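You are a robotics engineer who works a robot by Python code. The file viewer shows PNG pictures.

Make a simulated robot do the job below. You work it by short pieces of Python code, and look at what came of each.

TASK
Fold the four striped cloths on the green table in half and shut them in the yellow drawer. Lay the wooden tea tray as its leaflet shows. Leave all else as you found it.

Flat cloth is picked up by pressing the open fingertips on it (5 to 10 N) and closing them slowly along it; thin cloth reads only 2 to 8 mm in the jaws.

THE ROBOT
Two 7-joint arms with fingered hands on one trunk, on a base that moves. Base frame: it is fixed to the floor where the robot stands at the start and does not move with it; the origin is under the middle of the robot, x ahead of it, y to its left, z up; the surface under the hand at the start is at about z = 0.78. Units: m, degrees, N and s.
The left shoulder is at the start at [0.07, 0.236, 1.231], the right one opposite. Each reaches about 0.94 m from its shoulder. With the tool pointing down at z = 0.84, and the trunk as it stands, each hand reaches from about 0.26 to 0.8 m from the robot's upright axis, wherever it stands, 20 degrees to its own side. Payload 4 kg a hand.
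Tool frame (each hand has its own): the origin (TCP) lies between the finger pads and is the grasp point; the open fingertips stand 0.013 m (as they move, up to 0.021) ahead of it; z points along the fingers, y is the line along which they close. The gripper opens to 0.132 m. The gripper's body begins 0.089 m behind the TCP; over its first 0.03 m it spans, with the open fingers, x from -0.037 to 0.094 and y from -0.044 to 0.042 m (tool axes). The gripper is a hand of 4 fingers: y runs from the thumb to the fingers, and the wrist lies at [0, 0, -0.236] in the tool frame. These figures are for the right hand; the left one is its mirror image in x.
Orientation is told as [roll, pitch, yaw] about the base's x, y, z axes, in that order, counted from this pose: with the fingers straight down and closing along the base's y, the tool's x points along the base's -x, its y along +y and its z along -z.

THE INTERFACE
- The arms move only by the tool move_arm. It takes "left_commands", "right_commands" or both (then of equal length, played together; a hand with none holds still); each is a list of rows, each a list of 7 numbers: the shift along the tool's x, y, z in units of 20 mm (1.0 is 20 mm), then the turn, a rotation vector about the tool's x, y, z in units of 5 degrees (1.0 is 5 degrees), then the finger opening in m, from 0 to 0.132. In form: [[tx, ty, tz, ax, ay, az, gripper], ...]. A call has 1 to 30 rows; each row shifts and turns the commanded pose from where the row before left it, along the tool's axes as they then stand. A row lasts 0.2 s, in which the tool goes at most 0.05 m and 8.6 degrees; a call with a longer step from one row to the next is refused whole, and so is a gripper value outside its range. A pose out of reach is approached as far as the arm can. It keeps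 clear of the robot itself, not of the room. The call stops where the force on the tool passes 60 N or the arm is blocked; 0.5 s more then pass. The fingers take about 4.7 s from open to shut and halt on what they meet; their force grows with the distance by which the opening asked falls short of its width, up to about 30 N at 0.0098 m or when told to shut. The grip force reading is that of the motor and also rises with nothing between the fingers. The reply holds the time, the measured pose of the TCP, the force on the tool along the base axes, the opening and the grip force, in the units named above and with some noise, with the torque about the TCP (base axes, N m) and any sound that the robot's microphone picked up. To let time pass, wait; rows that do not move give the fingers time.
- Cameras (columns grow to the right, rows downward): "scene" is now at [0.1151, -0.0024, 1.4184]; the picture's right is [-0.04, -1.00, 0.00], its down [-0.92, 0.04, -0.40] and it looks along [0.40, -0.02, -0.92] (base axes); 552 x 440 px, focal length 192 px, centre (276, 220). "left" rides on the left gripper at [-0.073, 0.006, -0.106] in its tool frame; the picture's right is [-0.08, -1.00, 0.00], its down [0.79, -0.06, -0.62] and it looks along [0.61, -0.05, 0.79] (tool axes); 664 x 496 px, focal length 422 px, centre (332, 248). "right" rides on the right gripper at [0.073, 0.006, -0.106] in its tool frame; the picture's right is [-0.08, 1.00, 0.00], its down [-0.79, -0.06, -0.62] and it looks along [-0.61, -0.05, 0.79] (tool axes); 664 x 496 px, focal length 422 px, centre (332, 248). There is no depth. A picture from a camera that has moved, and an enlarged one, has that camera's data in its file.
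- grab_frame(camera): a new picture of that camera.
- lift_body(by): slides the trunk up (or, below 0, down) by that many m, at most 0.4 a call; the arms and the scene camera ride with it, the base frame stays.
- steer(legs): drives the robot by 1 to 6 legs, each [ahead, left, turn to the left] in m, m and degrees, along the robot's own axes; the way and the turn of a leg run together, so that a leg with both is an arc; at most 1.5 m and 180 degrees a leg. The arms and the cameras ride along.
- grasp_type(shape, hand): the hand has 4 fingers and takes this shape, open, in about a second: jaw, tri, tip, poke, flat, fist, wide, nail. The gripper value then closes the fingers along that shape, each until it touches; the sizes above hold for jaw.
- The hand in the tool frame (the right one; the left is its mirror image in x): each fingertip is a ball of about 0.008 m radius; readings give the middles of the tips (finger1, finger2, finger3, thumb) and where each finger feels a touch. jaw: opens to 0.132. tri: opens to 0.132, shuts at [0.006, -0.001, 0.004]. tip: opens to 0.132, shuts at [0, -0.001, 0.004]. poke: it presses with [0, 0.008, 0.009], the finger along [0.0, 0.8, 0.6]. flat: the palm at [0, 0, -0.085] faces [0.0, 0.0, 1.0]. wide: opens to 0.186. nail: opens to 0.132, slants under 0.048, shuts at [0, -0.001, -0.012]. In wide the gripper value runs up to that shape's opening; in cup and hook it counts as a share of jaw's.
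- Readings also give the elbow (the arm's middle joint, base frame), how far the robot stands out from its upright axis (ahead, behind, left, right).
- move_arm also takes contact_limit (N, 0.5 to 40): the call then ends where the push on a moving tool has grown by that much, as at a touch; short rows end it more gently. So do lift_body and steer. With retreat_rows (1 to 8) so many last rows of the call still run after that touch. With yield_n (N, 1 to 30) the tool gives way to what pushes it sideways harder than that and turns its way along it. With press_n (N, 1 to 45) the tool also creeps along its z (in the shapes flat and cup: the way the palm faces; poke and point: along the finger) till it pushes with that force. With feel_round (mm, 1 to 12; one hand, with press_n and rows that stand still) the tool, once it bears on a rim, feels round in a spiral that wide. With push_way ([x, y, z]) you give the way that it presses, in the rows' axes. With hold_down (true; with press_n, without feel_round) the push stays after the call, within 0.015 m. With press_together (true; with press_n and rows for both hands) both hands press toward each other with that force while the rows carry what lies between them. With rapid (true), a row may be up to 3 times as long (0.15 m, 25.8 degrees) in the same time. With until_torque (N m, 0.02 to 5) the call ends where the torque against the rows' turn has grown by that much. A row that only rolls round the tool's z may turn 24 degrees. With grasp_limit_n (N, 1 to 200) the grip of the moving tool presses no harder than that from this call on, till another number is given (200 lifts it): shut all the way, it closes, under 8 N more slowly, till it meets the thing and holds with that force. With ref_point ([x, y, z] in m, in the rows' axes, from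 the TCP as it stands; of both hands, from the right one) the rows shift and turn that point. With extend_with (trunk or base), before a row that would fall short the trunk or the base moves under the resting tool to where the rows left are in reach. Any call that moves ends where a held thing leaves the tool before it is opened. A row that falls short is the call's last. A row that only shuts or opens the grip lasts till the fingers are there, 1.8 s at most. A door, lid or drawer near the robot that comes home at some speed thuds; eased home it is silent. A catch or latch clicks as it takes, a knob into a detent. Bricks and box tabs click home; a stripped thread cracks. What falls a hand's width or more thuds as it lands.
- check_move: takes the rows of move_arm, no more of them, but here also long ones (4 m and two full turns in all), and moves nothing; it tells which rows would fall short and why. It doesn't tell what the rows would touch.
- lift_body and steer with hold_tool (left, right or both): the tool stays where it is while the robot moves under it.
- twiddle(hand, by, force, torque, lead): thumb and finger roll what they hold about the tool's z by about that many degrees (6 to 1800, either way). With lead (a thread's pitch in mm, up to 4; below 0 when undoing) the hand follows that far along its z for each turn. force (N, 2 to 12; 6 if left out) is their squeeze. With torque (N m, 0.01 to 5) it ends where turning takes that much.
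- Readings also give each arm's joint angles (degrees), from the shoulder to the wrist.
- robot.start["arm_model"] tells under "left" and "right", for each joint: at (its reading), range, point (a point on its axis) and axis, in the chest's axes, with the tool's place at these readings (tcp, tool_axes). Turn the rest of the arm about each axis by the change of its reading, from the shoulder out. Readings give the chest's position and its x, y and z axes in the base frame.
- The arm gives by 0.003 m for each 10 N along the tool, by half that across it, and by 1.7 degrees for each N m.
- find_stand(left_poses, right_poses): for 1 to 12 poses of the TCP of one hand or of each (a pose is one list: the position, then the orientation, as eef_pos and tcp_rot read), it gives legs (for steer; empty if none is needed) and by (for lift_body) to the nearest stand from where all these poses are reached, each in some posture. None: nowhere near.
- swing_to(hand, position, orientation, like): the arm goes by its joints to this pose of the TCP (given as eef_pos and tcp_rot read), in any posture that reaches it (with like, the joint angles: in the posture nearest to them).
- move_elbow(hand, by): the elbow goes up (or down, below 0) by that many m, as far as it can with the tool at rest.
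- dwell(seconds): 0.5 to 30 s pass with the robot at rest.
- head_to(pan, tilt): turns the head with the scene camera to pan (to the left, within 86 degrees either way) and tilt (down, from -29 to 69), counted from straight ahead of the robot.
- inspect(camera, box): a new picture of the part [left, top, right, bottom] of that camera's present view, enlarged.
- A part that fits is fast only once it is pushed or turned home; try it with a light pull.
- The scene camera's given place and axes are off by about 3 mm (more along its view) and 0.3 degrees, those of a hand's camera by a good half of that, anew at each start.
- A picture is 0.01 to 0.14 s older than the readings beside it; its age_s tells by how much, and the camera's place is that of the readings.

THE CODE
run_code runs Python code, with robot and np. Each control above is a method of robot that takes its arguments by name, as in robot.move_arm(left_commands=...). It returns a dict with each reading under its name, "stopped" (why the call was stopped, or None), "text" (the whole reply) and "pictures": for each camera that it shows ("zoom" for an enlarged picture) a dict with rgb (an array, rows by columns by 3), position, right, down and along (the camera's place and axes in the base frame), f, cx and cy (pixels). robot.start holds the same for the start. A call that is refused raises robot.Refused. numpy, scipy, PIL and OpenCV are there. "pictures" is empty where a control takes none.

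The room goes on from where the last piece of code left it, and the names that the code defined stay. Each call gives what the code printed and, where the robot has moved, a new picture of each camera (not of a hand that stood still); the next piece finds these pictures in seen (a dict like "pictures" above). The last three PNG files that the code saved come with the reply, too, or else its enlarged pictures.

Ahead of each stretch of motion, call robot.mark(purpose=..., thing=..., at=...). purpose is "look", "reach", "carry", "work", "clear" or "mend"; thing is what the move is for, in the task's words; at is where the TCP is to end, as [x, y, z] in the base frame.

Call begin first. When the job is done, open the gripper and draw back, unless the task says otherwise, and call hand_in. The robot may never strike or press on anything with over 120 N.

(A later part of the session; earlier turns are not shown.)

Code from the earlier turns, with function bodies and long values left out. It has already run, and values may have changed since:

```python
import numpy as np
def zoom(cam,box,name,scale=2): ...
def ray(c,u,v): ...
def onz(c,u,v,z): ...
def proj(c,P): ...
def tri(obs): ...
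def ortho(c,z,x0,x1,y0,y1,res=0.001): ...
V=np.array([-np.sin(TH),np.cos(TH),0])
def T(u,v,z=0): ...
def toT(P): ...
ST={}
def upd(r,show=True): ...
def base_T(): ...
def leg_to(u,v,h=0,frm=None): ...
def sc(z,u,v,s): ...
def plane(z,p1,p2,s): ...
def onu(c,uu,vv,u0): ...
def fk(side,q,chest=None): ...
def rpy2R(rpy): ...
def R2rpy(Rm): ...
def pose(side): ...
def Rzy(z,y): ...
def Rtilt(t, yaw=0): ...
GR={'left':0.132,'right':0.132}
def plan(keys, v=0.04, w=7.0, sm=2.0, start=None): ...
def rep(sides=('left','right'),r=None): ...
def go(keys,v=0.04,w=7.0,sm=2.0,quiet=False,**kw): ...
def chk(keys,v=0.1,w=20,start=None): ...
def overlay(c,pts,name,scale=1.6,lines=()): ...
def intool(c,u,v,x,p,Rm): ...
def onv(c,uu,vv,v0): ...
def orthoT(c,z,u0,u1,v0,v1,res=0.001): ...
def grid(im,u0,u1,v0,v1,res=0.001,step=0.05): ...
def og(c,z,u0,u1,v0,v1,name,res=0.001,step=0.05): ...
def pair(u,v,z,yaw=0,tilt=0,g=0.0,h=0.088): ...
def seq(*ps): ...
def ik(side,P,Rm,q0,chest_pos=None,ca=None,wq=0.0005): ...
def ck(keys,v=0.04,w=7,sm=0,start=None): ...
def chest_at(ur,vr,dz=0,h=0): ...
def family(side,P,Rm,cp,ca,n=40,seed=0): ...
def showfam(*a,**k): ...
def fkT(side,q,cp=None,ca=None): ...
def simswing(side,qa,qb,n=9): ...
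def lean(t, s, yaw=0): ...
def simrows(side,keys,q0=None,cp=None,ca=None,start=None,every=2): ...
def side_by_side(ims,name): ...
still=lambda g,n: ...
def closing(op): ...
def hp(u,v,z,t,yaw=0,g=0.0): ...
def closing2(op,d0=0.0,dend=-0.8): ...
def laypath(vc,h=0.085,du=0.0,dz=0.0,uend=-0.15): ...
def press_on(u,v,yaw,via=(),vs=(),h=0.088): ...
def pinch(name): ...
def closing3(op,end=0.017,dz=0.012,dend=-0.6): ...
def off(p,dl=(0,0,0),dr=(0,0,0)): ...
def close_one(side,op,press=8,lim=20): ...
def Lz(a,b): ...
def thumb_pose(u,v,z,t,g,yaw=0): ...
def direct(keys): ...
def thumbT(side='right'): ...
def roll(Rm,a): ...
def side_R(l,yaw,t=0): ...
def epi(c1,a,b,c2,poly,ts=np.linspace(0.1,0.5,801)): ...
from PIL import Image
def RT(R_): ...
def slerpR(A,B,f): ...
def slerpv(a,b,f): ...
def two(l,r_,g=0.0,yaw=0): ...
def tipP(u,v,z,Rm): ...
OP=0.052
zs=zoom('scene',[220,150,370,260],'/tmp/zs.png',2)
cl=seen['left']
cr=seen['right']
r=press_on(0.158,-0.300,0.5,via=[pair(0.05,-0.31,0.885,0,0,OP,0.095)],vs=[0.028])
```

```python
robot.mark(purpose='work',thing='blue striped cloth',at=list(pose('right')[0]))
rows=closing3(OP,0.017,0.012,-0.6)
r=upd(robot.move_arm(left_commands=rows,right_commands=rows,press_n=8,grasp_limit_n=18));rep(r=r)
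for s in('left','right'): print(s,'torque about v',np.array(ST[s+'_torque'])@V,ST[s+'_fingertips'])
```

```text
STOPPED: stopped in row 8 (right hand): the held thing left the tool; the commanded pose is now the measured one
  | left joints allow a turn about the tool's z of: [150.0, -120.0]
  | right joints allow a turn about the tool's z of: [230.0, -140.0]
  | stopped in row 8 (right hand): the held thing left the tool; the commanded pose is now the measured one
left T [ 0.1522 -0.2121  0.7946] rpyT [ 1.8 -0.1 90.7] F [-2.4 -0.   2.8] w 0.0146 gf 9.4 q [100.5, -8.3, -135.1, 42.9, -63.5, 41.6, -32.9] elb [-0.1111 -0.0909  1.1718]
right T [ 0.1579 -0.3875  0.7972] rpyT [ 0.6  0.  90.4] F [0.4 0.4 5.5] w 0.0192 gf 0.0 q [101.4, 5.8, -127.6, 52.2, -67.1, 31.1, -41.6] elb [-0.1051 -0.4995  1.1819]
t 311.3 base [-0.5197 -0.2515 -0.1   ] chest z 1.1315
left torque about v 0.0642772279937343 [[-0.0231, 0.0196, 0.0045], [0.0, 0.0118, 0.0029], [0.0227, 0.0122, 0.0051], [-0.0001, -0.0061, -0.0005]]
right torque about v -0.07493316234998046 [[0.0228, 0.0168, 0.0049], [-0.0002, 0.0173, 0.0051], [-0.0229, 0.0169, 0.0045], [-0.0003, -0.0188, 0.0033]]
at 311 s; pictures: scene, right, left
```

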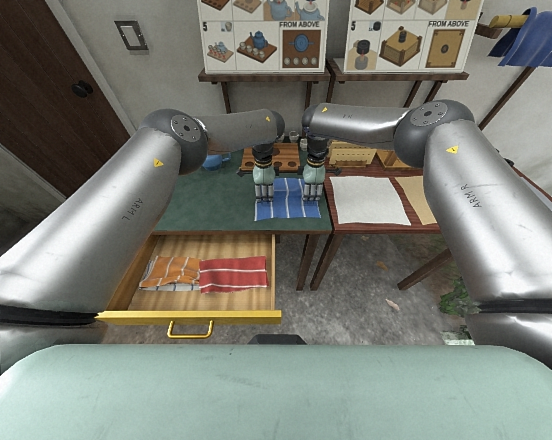

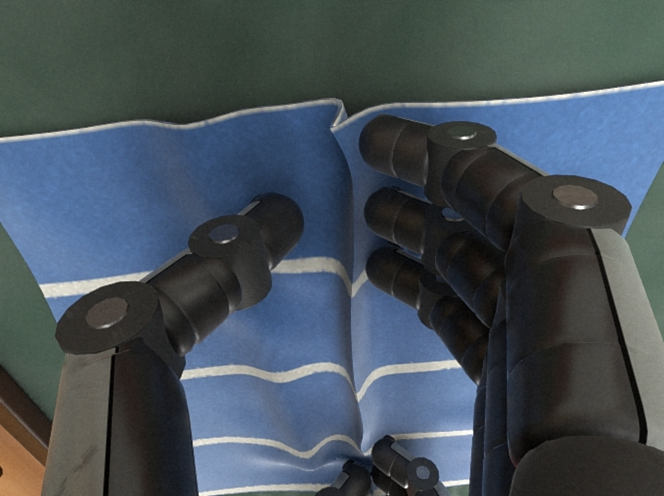

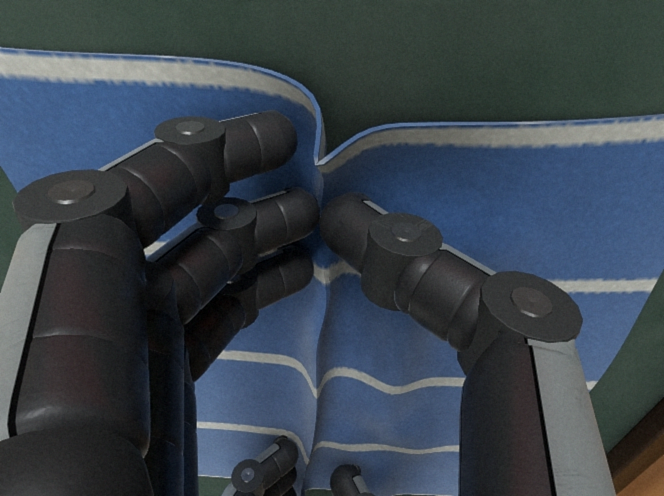

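```python
zl=zoom('left',[230,70,430,300],'/tmp/zl.png',1.5)
zr=zoom('right',[240,70,440,300],'/tmp/zr.png',1.5)
zs=zoom('scene',[245,170,330,230],'/tmp/zs.png',2)
```

```text
at 311 s; pictures: zl.png, zr.png, zs.png
```

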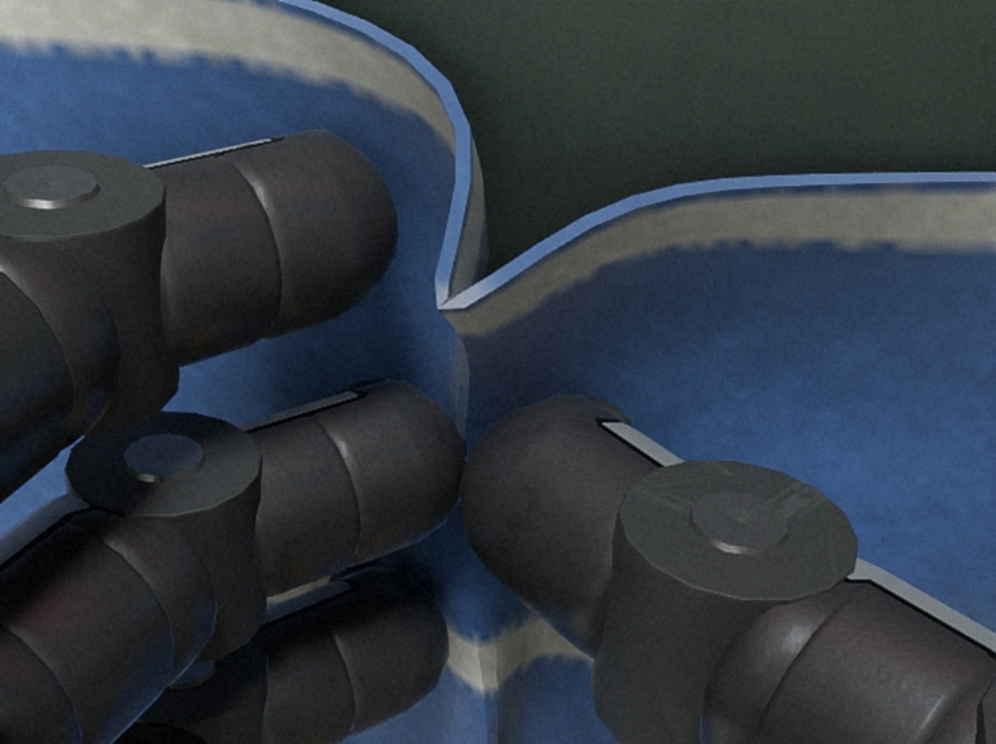

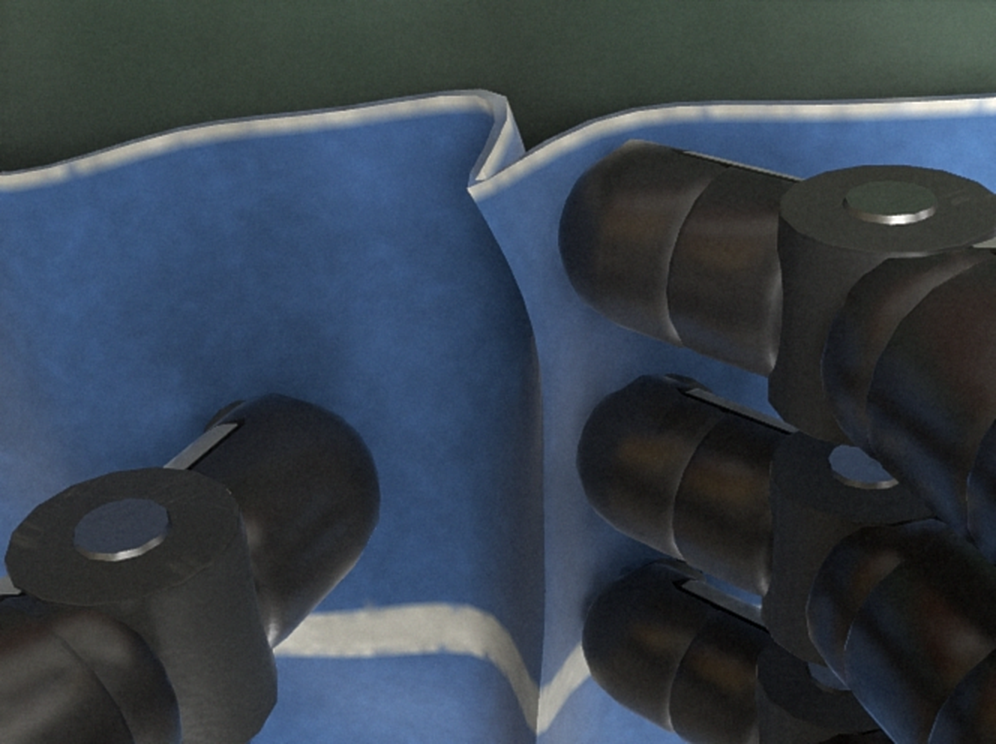

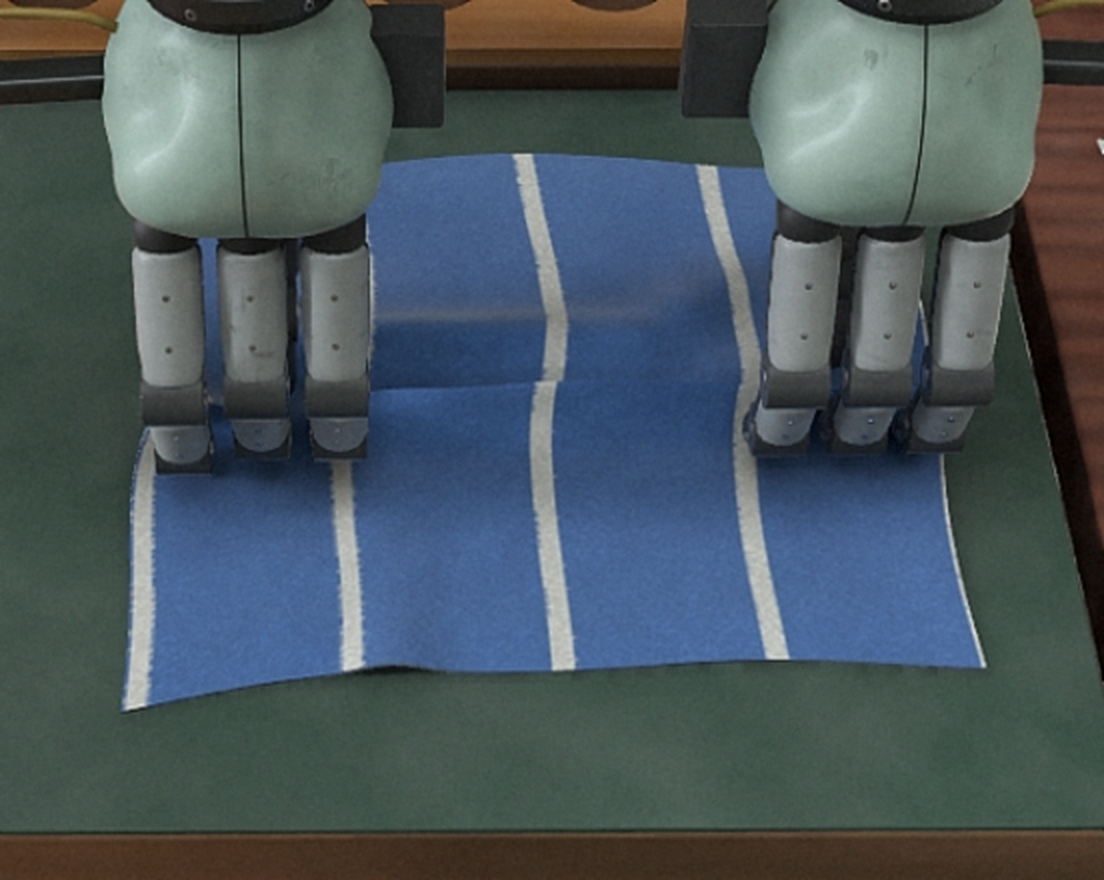

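```python
rl=[[0,0,0.01,0,0,0,0.012]]*2+[[0,0,0.01,0,0,0,0.008]]*2+still(0.0,3)
rr=[[0,0,0.01,0,0,0,0.019]]*2+[[0,0,0.012,-0.04,0,0,0.015],[0,0,0.012,-0.04,0,0,0.011],[0,0,0.01,0,0,0,0.0]]+still(0.0,2)
r=upd(robot.move_arm(left_commands=rl,right_commands=rr,press_n=8,grasp_limit_n=18));rep(r=r)
if not r['stopped']:
    r=upd(robot.move_arm(left_commands=still(0.0,4),right_commands=still(0.0,4),press_n=3,grasp_limit_n=15));rep(r=r)
GR['left']=GR['right']=0.0
for s in('left','right'): print(s,ST[s+'_fingertips'])
zl=zoom('left',[230,70,430,300],'/tmp/zl.png',1.5)
zr=zoom('right',[240,70,440,300],'/tmp/zr.png',1.5)
```

```text
| left joints allow a turn about the tool's z of: [150.0, -120.0]
  | right joints allow a turn about the tool's z of: [230.0, -140.0]
left T [ 0.153  -0.2125  0.7945] rpyT [ 1.6  0.  90.6] F [-0.6 -0.4  7.7] w 0.0047 gf 17.9 q [100.3, -8.4, -135.2, 42.5, -63.3, 41.6, -33.0] elb [-0.1112 -0.0909  1.171 ]
right T [ 0.1575 -0.3871  0.7954] rpyT [ 1.2 -0.2 90.4] F [-2.1 -1.1 10.2] w 0.0077 gf 17.9 q [100.9, 4.9, -128.3, 50.4, -67.3, 32.5, -42.5] elb [-0.1048 -0.4953  1.1788]
t 314.1 base [-0.5199 -0.2516 -0.1   ] chest z 1.1317
  | left joints allow a turn about the tool's z of: [150.0, -110.0]
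  | right joints allow a turn about the tool's z of: [230.0, -140.0]
left T [ 0.1536 -0.2129  0.7952] rpyT [ 1.6  0.  90.6] F [-0.7 -0.4  2.3] w 0.0034 gf 14.5 q [100.6, -8.4, -135.1, 42.8, -63.4, 41.6, -32.9] elb [-0.1113 -0.091   1.173 ]
right T [ 0.1575 -0.3868  0.7963] rpyT [ 1.2 -0.1 90.5] F [-2.2 -0.5  3.8] w 0.0059 gf 14.9 q [101.2, 5.2, -128.0, 51.1, -67.4, 32.2, -42.3] elb [-0.1049 -0.4963  1.1811]
t 315.2 base [-0.5199 -0.2515 -0.1   ] chest z 1.1315
left [[-0.0231, 0.007, 0.0015], [0.0001, 0.0108, 0.0052], [0.0231, 0.0046, 0.0027], [-0.0004, 0.0, -0.0009]]
right [[0.0226, 0.0027, 0.0013], [-0.0007, 0.011, 0.0058], [-0.0235, 0.0068, 0.0033], [0.0004, -0.0056, 0.0006]]
at 315 s; pictures: scene, right, left, zl.png, zr.png
```

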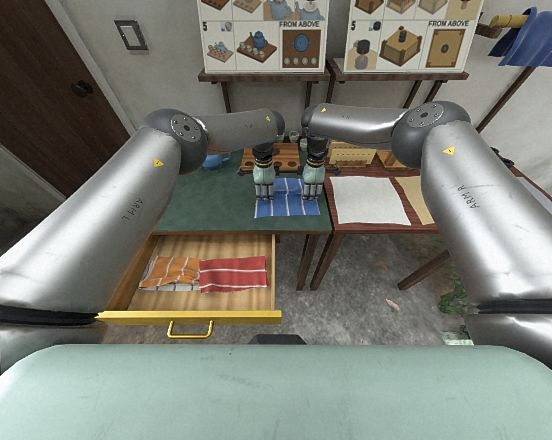

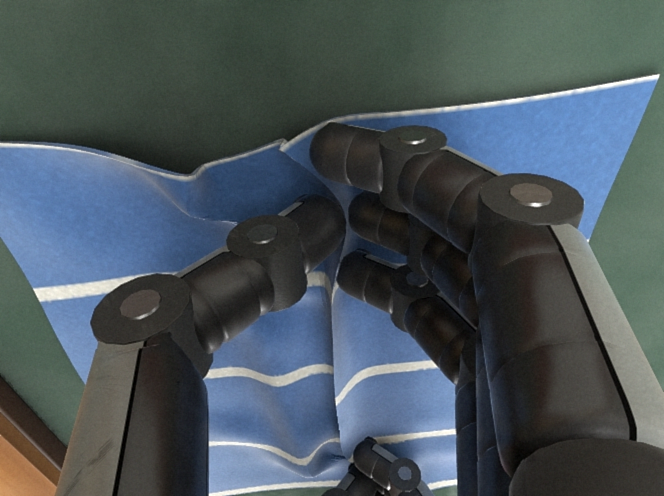

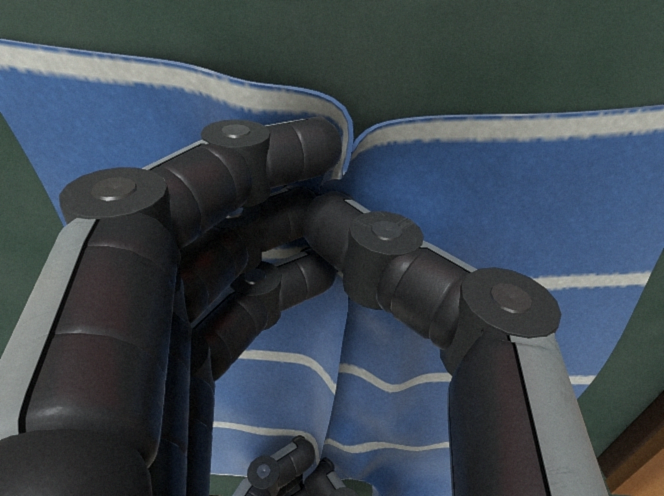

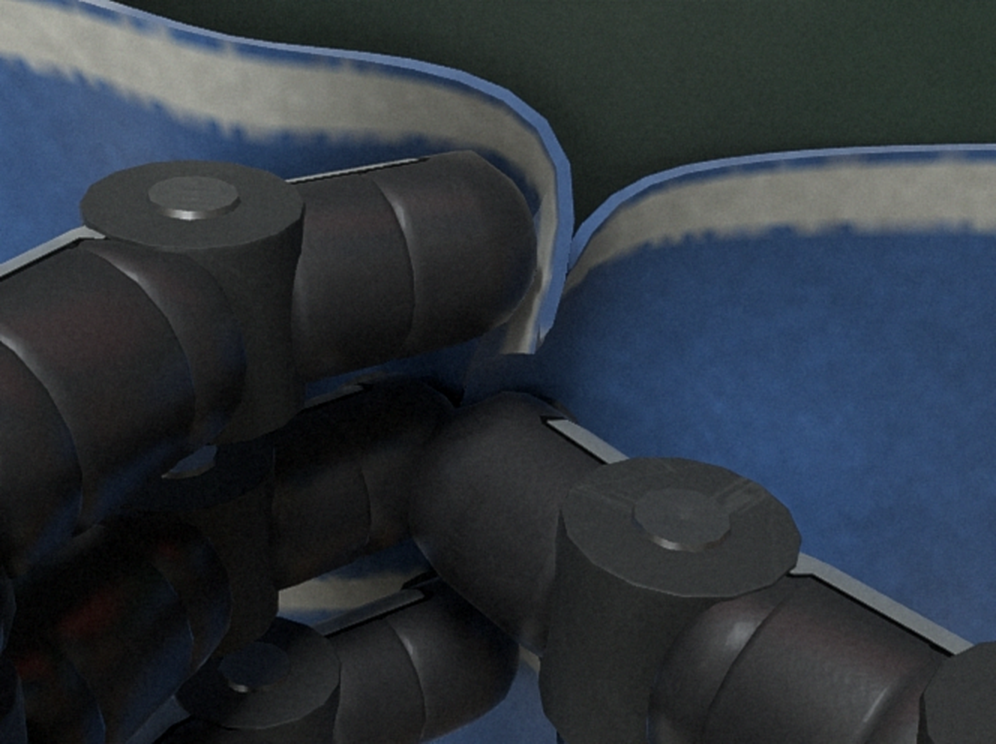

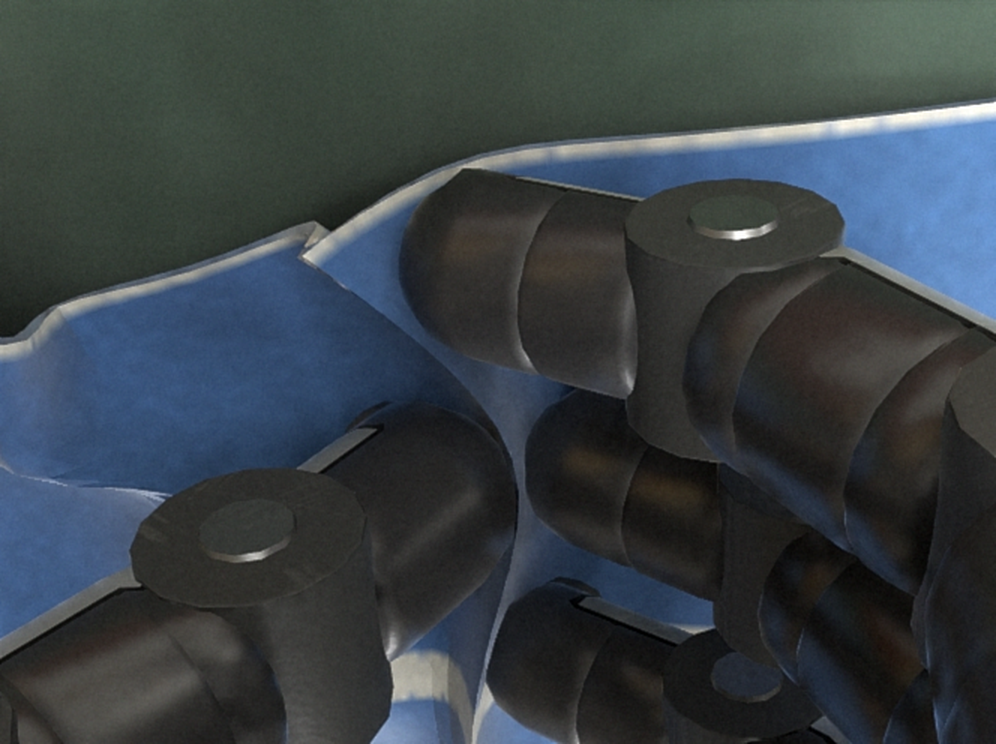

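```python
robot.mark(purpose='work',thing='blue striped cloth',at=list(T(0.155,-0.385,0.935)))
k={'left':[hp(0.1545,-0.2135,0.811,-1,0.5)],'right':[hp(0.157,-0.3865,0.812,-1,0.5)]}
r=go(k,v=0.005,sm=1)
for s in('left','right'): print(s,ST[s+'_fingertips'])
zl=zoom('left',[180,40,480,330],'/tmp/zl.png',1.5)
zr=zoom('right',[190,40,490,330],'/tmp/zr.png',1.5)
zs=zoom('scene',[245,170,330,230],'/tmp/zs.png',2)
```

```text
STOPPED: stopped in row 5 (left hand): the held thing left the tool; the commanded pose is now the measured one
  | left joints allow a turn about the tool's z of: [150.0, -230.0]
  | right joints allow a turn about the tool's z of: [220.0, -140.0]
  | stopped in row 5 (left hand): the held thing left the tool; the commanded pose is now the measured one
left T [ 0.1551 -0.2134  0.8106] rpyT [ 1.2  0.  90.6] F [ 0.1 -0.1 -0.6] w 0.0012 gf 0.1 q [102.4, -7.8, -134.1, 44.2, -64.3, 41.3, -32.9] elb [-0.1123 -0.0875  1.1841]
right T [ 0.158  -0.3871  0.8109] rpyT [ 1.2 -0.1 90.4] F [-0.7  0.2 -0.6] w 0.0034 gf 15.6 q [102.8, 5.6, -127.5, 52.1, -68.5, 32.6, -42.3] elb [-0.1068 -0.4988  1.1901]
t 316.6 base [-0.5198 -0.2515 -0.1   ] chest z 1.1316
left [[-0.0228, 0.0095, 0.0037], [-0.0003, 0.0111, 0.0063], [0.0232, 0.0038, 0.004], [0.0006, -0.0031, 0.0004]]
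right [[0.0228, 0.0021, 0.0015], [-0.0007, 0.011, 0.0058], [-0.0228, 0.0046, 0.0035], [0.0002, -0.0051, 0.0011]]
at 318 s; pictures: scene, right, left, zl.png, zr.png, zs.png
```

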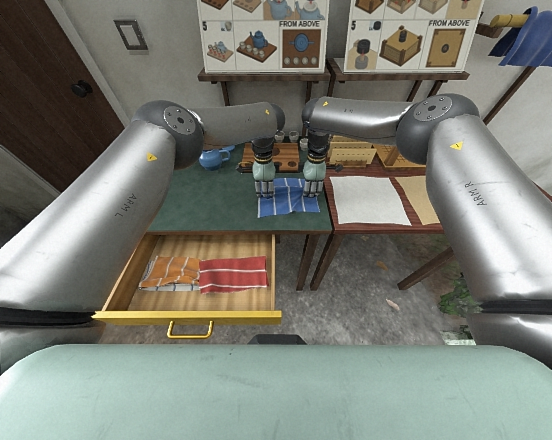

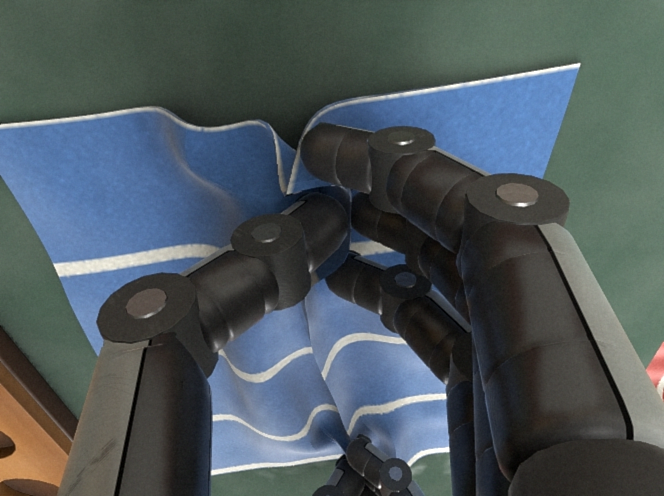

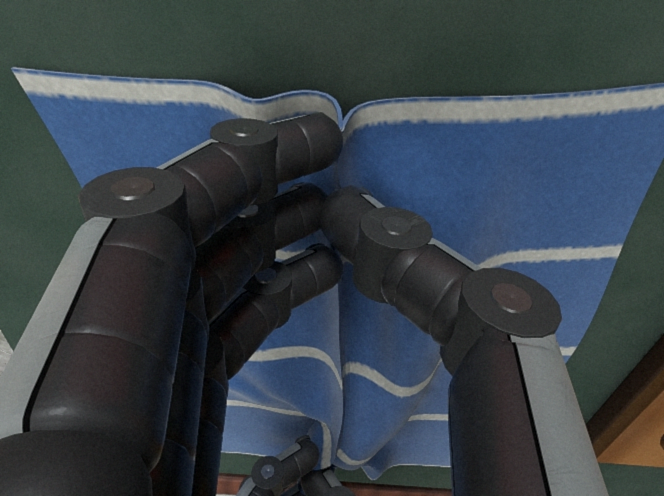

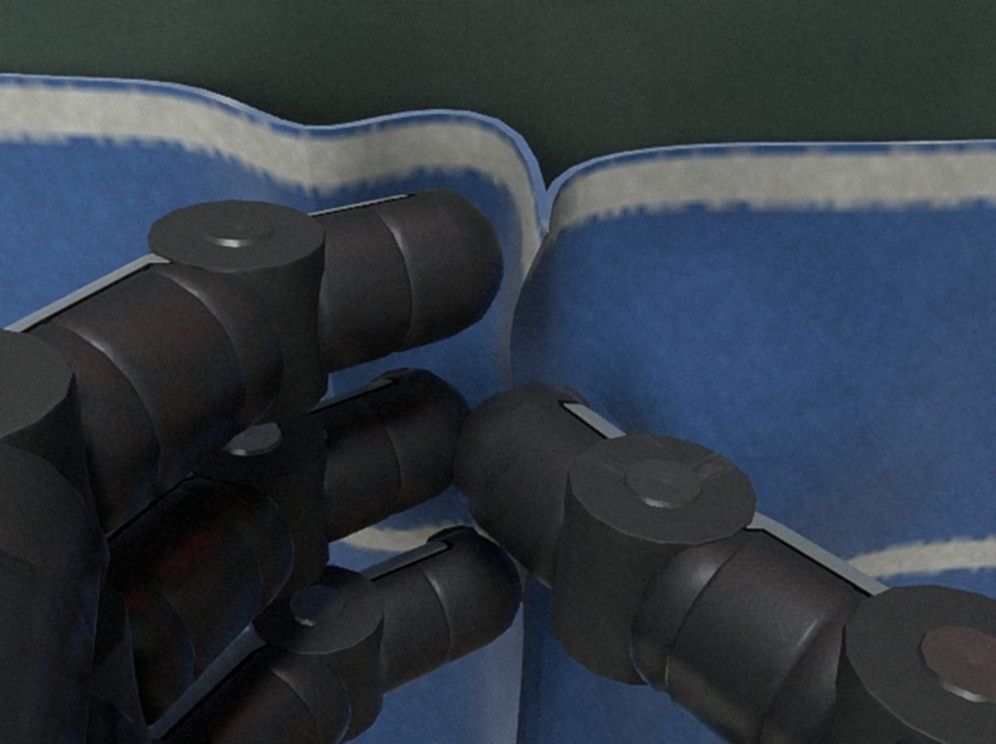

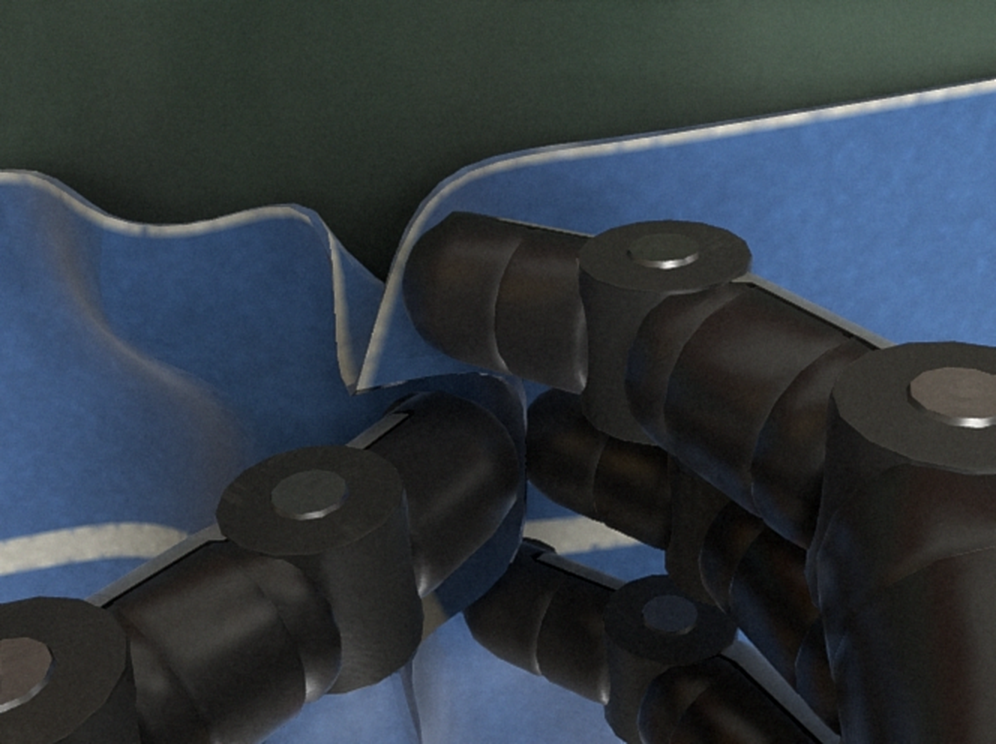

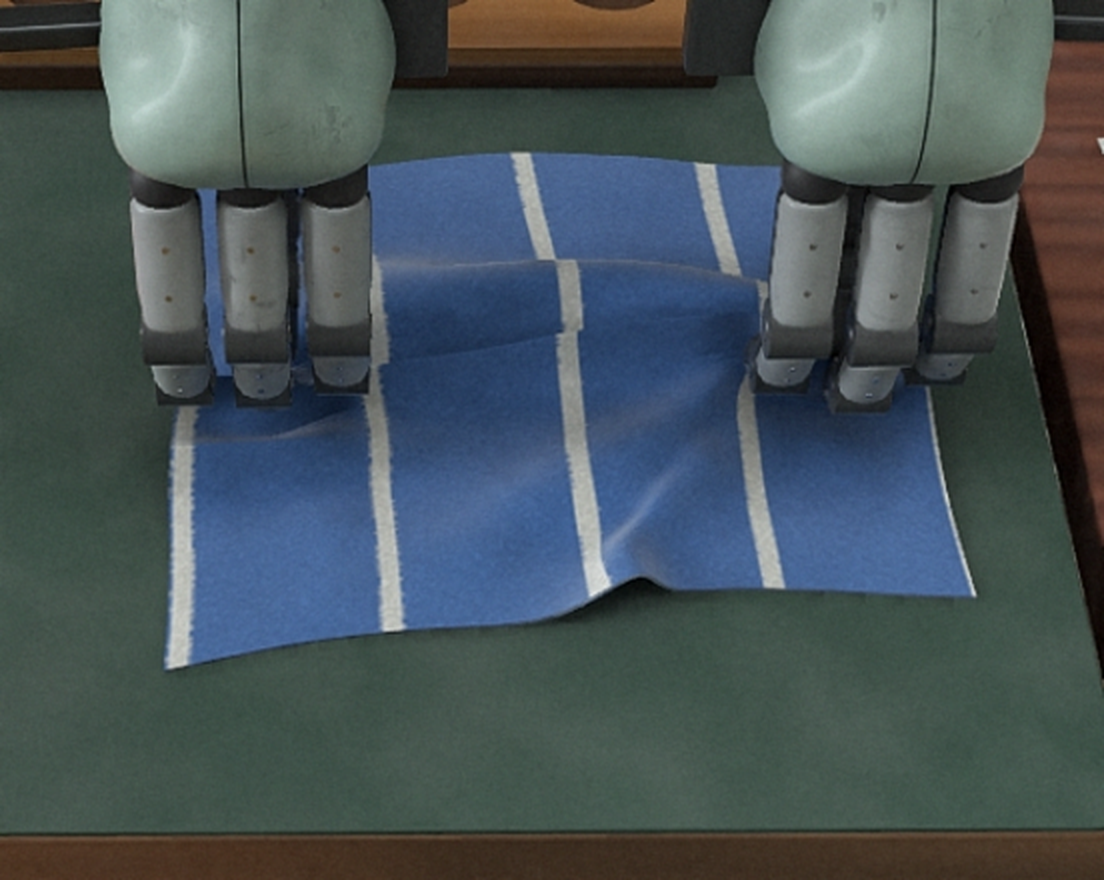

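```python
cl=robot.grab_frame(camera='left')['pictures']['left'];cr=robot.grab_frame(camera='right')['pictures']['right']
print('L near corner',toT(onz(cl,12,68,0.784)),'scene',toT(onz(*sc(zs,165,668,2),0.783)))
for a,b in [(100,78),(200,82),(255,99),(305,91),(330,97),(370,101),(420,96),(520,95),(600,90),(663,84)]: print((a,b),toT(onz(cl,a,b,0.784)))
print('L far edge',toT(onz(cl,663,125,0.784)),toT(onz(cl,622,245,0.784)),toT(onz(cl,575,350,0.784)))
print('R near corner',toT(onz(cr,580,64,0.784)),'scene',toT(onz(*sc(zs,976,596,2),0.783)))
print('R far edge',toT(onz(cr,0,165,0.784)),toT(onz(cr,57,270,0.784)),toT(onz(cr,97,345,0.784)))
for a,b in [(0,125),(80,118),(155,107),(215,128),(265,121),(330,101),(400,90)]: print((a,b),toT(onz(cr,a,b,0.784)))
```

```text
L near corner [ 0.0531 -0.1841  0.784 ] scene [ 0.0518 -0.1868  0.783 ]
(100, 78) [ 0.0794 -0.1846  0.784 ]
(200, 82) [ 0.1102 -0.1828  0.784 ]
(255, 99) [ 0.1271 -0.1865  0.784 ]
(305, 91) [ 0.1427 -0.1825  0.784 ]
(330, 97) [ 0.1506 -0.1836  0.784 ]
(370, 101) [ 0.1633 -0.1837  0.784 ]
(420, 96) [ 0.1785 -0.1806  0.784 ]
(520, 95) [ 0.2092 -0.1774  0.784 ]
(600, 90) [ 0.2328 -0.1736  0.784 ]
(663, 84) [ 0.2506 -0.1701  0.784 ]
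L far edge [ 0.2578 -0.1823  0.784 ] [ 0.2693 -0.23    0.784 ] [ 0.2793 -0.2936  0.784 ]
R near corner [ 0.0792 -0.4204  0.784 ] scene [ 0.0784 -0.421   0.783 ]
R far edge [ 0.27   -0.4021  0.784 ] [ 0.2729 -0.3546  0.784 ] [ 0.2762 -0.3069  0.784 ]
(0, 125) [ 0.2623 -0.4156  0.784 ]
(80, 118) [ 0.236  -0.4159  0.784 ]
(155, 107) [ 0.2111 -0.4175  0.784 ]
(215, 128) [ 0.194  -0.4092  0.784 ]
(265, 121) [ 0.1773 -0.4102  0.784 ]
(330, 101) [ 0.1558 -0.4151  0.784 ]
(400, 90) [ 0.1337 -0.4168  0.784 ]
at 318 s; pictures: none, as the robot has not moved
```

```python
robot.mark(purpose='mend',thing='blue striped cloth',at=list(T(0.154,-0.2165,0.797)))
op=0.03
k={'left':[hp(0.154,-0.2155,0.812,-0.4,0.5,op),hp(0.154,-0.2165,0.802,-0.4,0.5,op)]}
cmd,_=plan(k,0.004,7,0)
rows=still(op,3)+cmd['left_commands']
r=upd(robot.move_arm(left_commands=rows));rep(['left'],r)
r=upd(robot.move_arm(left_commands=still(op,5),press_n=8));rep(['left'],r)
print(np.array(ST['left_torque'])@V,ST['left_fingertips'])
zl=zoom('left',[180,40,480,330],'/tmp/zl.png',1.5)
```

```text
| left joints allow a turn about the tool's z of: [150.0, -220.0]
left T [ 0.1539 -0.2164  0.8023] rpyT [ 0.5 -0.1 90.6] F [ 0.  -0.2 -0.6] w 0.0295 gf 0.0 q [100.6, -7.3, -130.4, 43.5, -66.8, 37.0, -34.7] elb [-0.1111 -0.0867  1.1749]
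t 320.4 base [-0.5198 -0.2515 -0.1   ] chest z 1.1317
  | left joints allow a turn about the tool's z of: [150.0, -230.0]
left T [ 0.1553 -0.216   0.7964] rpyT [ 0.1 -0.1 90.7] F [0.6 0.5 6.8] w 0.0307 gf 0.1 q [99.9, -7.3, -130.4, 43.2, -66.2, 36.3, -34.4] elb [-0.1097 -0.086   1.1711]
t 321.6 base [-0.5198 -0.2515 -0.1   ] chest z 1.132
-0.13671185875293274 [[-0.0235, 0.023, 0.0052], [-0.0004, 0.0225, 0.0048], [0.0223, 0.0235, 0.0054], [-0.0004, -0.0248, 0.0032]]
at 322 s; pictures: scene, left, zl.png
```

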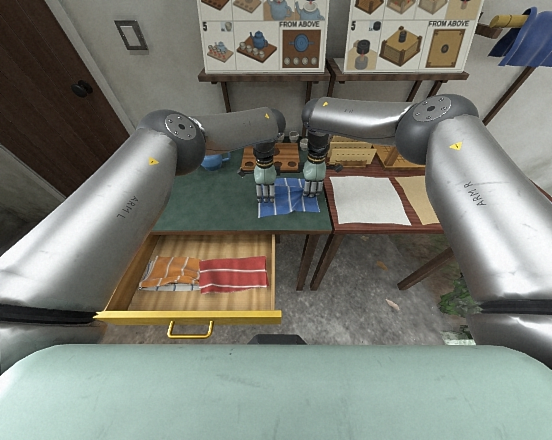

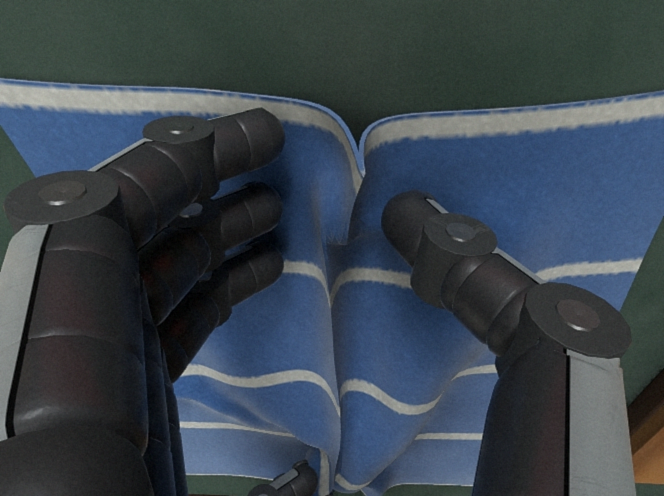

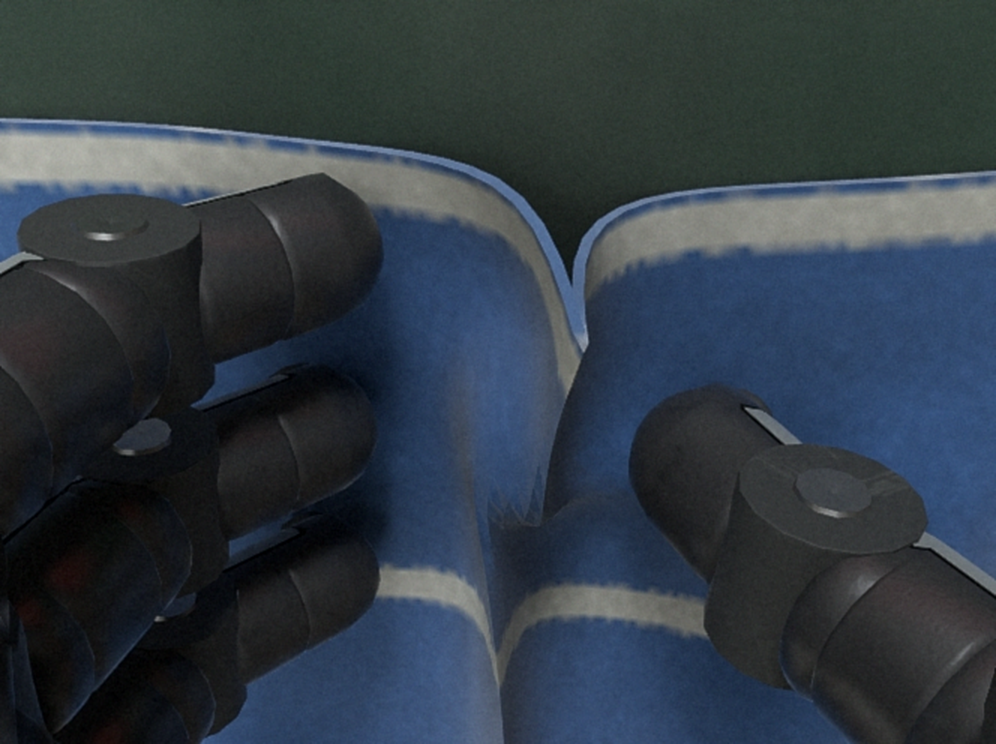

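```python
rows=closing3(op,0.009,0.012,-0.3)+[[0,0,0.01,0,0,0,0.0]]+still(0.0,1)
r=upd(robot.move_arm(left_commands=rows,press_n=8,grasp_limit_n=18));rep(['left'],r)
print(np.array(ST['left_torque'])@V,ST['left_fingertips'])
zl=zoom('left',[180,40,480,330],'/tmp/zl.png',1.5)
```

```text
| left joints allow a turn about the tool's z of: [150.0, -140.0]
left T [ 0.1528 -0.2169  0.7948] rpyT [ 0.8  0.  90.5] F [-3.1  1.   9.8] w 0.0112 gf 17.5 q [99.5, -7.9, -131.2, 42.1, -66.3, 37.7, -34.9] elb [-0.1099 -0.0902  1.168 ]
t 323.5 base [-0.5198 -0.2515 -0.1   ] chest z 1.1318
0.15234342057134664 [[-0.0241, 0.0092, 0.0036], [-0.0008, 0.0138, 0.0046], [0.0231, 0.0085, 0.004], [-0.0005, -0.0047, -0.0011]]
at 324 s; pictures: scene, left, zl.png
```

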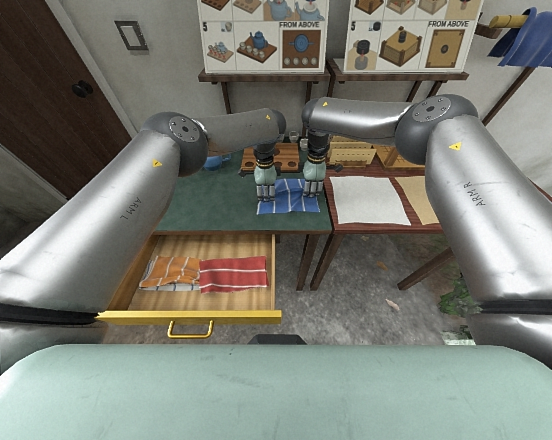

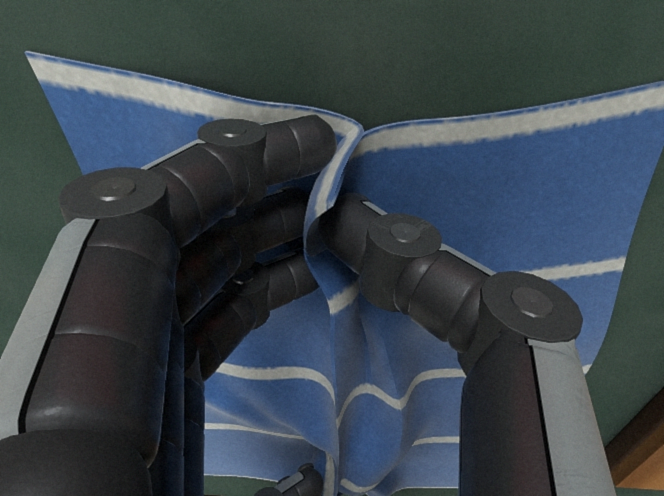

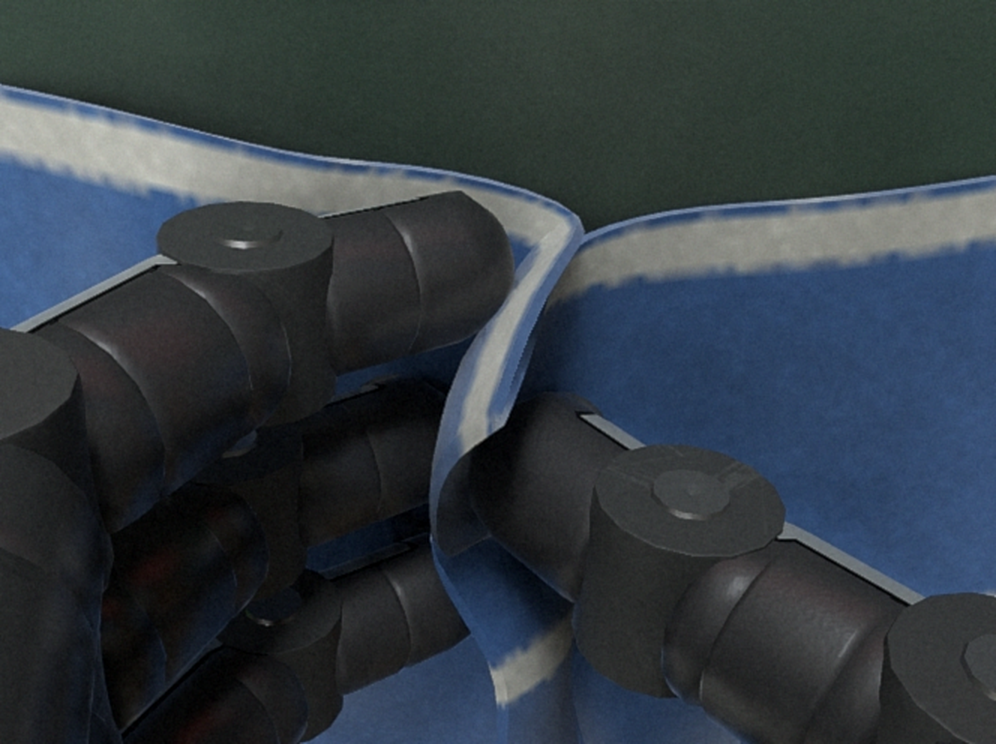

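```python
r=upd(robot.move_arm(left_commands=still(0.0,4),press_n=3,grasp_limit_n=15));GR['left']=0.0;rep(r=r)
print(ST['left_fingertips'])
zs=zoom('scene',[245,170,330,230],'/tmp/zs.png',2)
```

```text
| left joints allow a turn about the tool's z of: [150.0, -220.0]
left T [ 0.1537 -0.2171  0.7957] rpyT [ 0.7  0.  90.4] F [-1.3 -1.1  2.2] w 0.0062 gf 15.0 q [99.8, -7.7, -130.9, 42.6, -66.4, 37.4, -34.9] elb [-0.1104 -0.0882  1.1699]
right T [ 0.1575 -0.3875  0.8114] rpyT [ 1.2 -0.1 90.4] F [-0.4  0.  -0.4] w 0.0009 gf 14.9 q [102.8, 5.5, -127.6, 51.9, -68.6, 32.7, -42.4] elb [-0.1065 -0.4981  1.1898]
t 325.1 base [-0.5199 -0.2516 -0.1   ] chest z 1.1316
[[-0.0226, 0.0062, 0.0043], [-0.0003, 0.0117, 0.0051], [0.0225, 0.0063, 0.0028], [-0.0003, -0.0054, 0.0001]]
at 325 s; pictures: scene, left, zs.png
```

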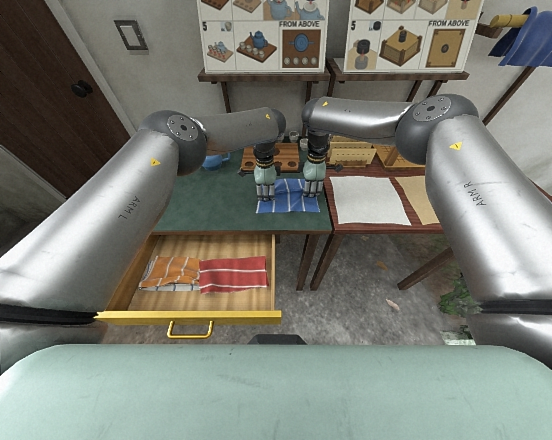

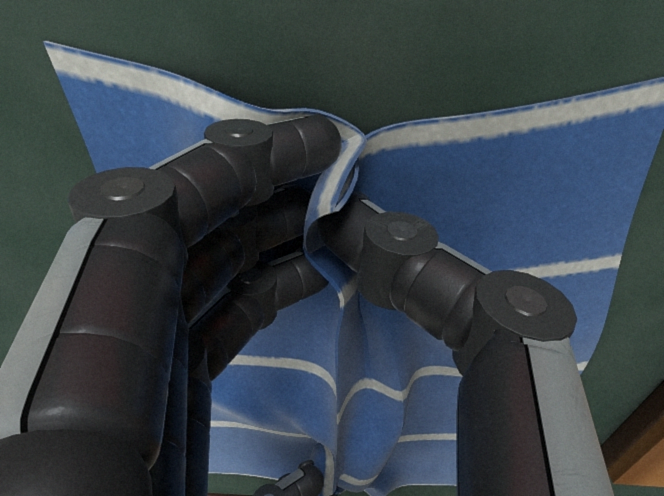

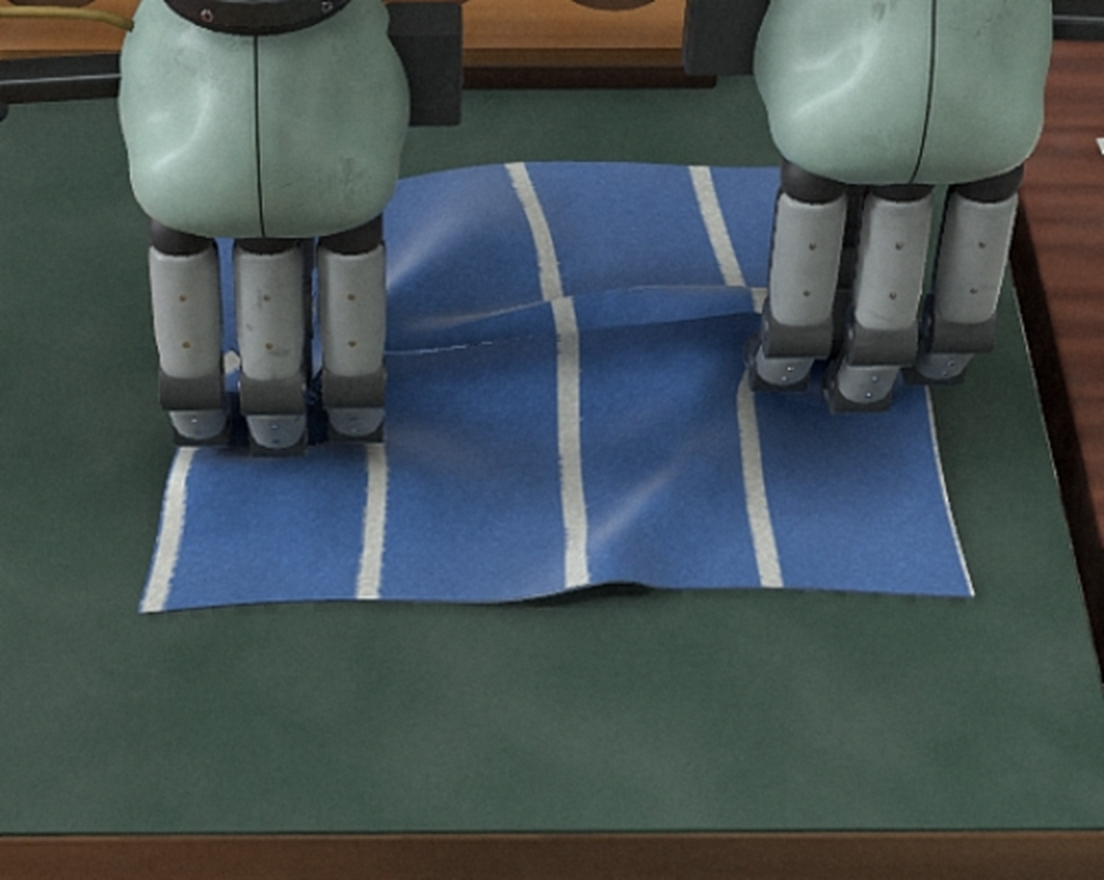

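```python
cl=robot.grab_frame(camera='left')['pictures']['left'];cr=robot.grab_frame(camera='right')['pictures']['right']
Image.fromarray(cr['rgb']).save('/tmp/cr.png')
print('L near',toT(onz(cl,44,41,0.784)),toT(onz(cl,95,170,0.784)),' far',toT(onz(cl,663,112,0.784)),toT(onz(cl,620,258,0.784)),toT(onz(cl,590,368,0.784)))
print('S',toT(onz(*sc(zs,140,612,2),0.783)),toT(onz(*sc(zs,974,596,2),0.783)),toT(onz(*sc(zs,515,163,2),0.783)),toT(onz(*sc(zs,700,167,2),0.783)),toT(onz(*sc(zs,400,182,2),0.783)))
```

```text
L near [ 0.0738 -0.1751  0.784 ] [ 0.0773 -0.2122  0.784 ]  far [ 0.2432 -0.1785  0.784 ] [ 0.2579 -0.2307  0.784 ] [ 0.2768 -0.2938  0.784 ]
S [ 0.0727 -0.1784  0.783 ] [ 0.0784 -0.4206  0.783 ] [ 0.2702 -0.2926  0.783 ] [ 0.268 -0.355  0.783] [ 0.2605 -0.2537  0.783 ]
at 325 s; pictures: cr.png
```

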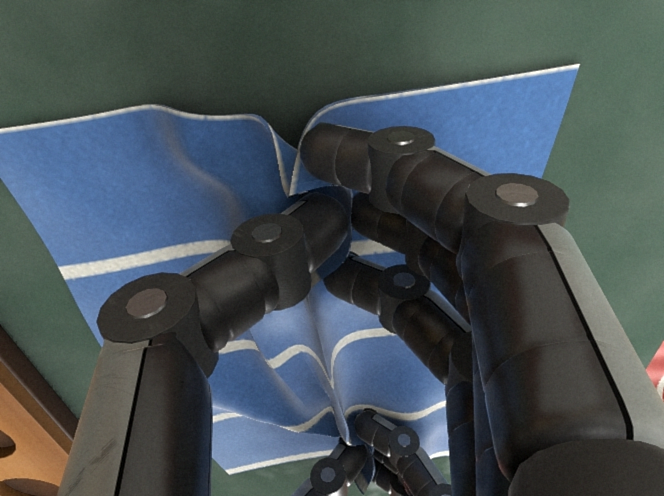

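```python
robot.mark(purpose='mend',thing='blue striped cloth',at=list(T(0.172,-0.3875,0.797)))
opl,opr=0.026,0.034
def P2(ul,zl_,gl,ur,zr_,gr,t=-1.0): return {'left':hp(ul,-0.217,zl_,t,0.5,gl),'right':hp(ur,-0.3875,zr_,t,0.5,gr)}
ks=seq(P2(0.154,0.802,0.0,0.1575,0.809,0.0),P2(0.155,0.806,0.012,0.159,0.809,0.012),P2(0.158,0.807,0.018,0.162,0.809,0.018),P2(0.161,0.807,0.023,0.166,0.809,0.023),
       P2(0.1635,0.807,opl,0.169,0.809,0.029),P2(0.164,0.806,opl,0.172,0.808,opr),P2(0.164,0.804,opl,0.172,0.805,opr),P2(0.164,0.801,opl,0.172,0.802,opr))
cmd=direct(ks)
r=upd(robot.move_arm(**cmd));rep(r=r)
if not r['stopped']:
    r=upd(robot.move_arm(left_commands=still(opl,5),right_commands=still(opr,5),press_n=8));rep(r=r)
for s in('left','right'): print(s,np.array(ST[s+'_torque'])@V,ST[s+'_fingertips'])
```

```text
| left joints allow a turn about the tool's z of: [150.0, -10.0]
  | right joints allow a turn about the tool's z of: [230.0, -140.0]
left T [ 0.1652 -0.2161  0.7998] rpyT [ 0.8  0.  90.5] F [ 0.3 -0.1 -0.4] w 0.0242 gf 0.1 q [98.9, -10.9, -135.7, 36.0, -65.9, 43.1, -36.8] elb [-0.1135 -0.1058  1.1621]
right T [ 0.1731 -0.3871  0.8018] rpyT [ 1.2 -0.1 90.4] F [-1.   0.1 -0.3] w 0.0341 gf 0.0 q [100.4, 1.5, -131.4, 43.5, -67.8, 37.1, -45.2] elb [-0.1043 -0.4757  1.1741]
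t 327.2 base [-0.5199 -0.2516 -0.1   ] chest z 1.1316
  | left joints allow a turn about the tool's z of: [150.0, -10.0]
  | right joints allow a turn about the tool's z of: [230.0, -140.0]
left T [ 0.1648 -0.2161  0.7959] rpyT [ 0.6  0.  90.5] F [-0.4  0.   8.2] w 0.027 gf 0.1 q [98.1, -11.3, -136.4, 35.1, -65.3, 43.3, -36.7] elb [-0.1139 -0.1077  1.1572]
right T [ 0.1732 -0.387   0.797 ] rpyT [ 0.7 -0.1 90.3] F [-1.2 -0.5  9.7] w 0.0347 gf 0.1 q [99.6, 1.4, -131.4, 43.0, -67.1, 36.5, -44.9] elb [-0.104  -0.4747  1.1699]
t 328.7 base [-0.52   -0.2516 -0.1   ] chest z 1.1318
left -0.019881074129274586 [[-0.0233, 0.021, 0.0051], [0.0004, 0.0209, 0.0052], [0.0232, 0.0213, 0.0046], [0.0001, -0.0219, 0.0029]]
right -0.18999153053416362 [[0.023, 0.025, 0.005], [-0.0006, 0.0251, 0.0055], [-0.023, 0.0249, 0.0049], [-0.0004, -0.0266, 0.0036]]
at 329 s; pictures: scene, right, left
```

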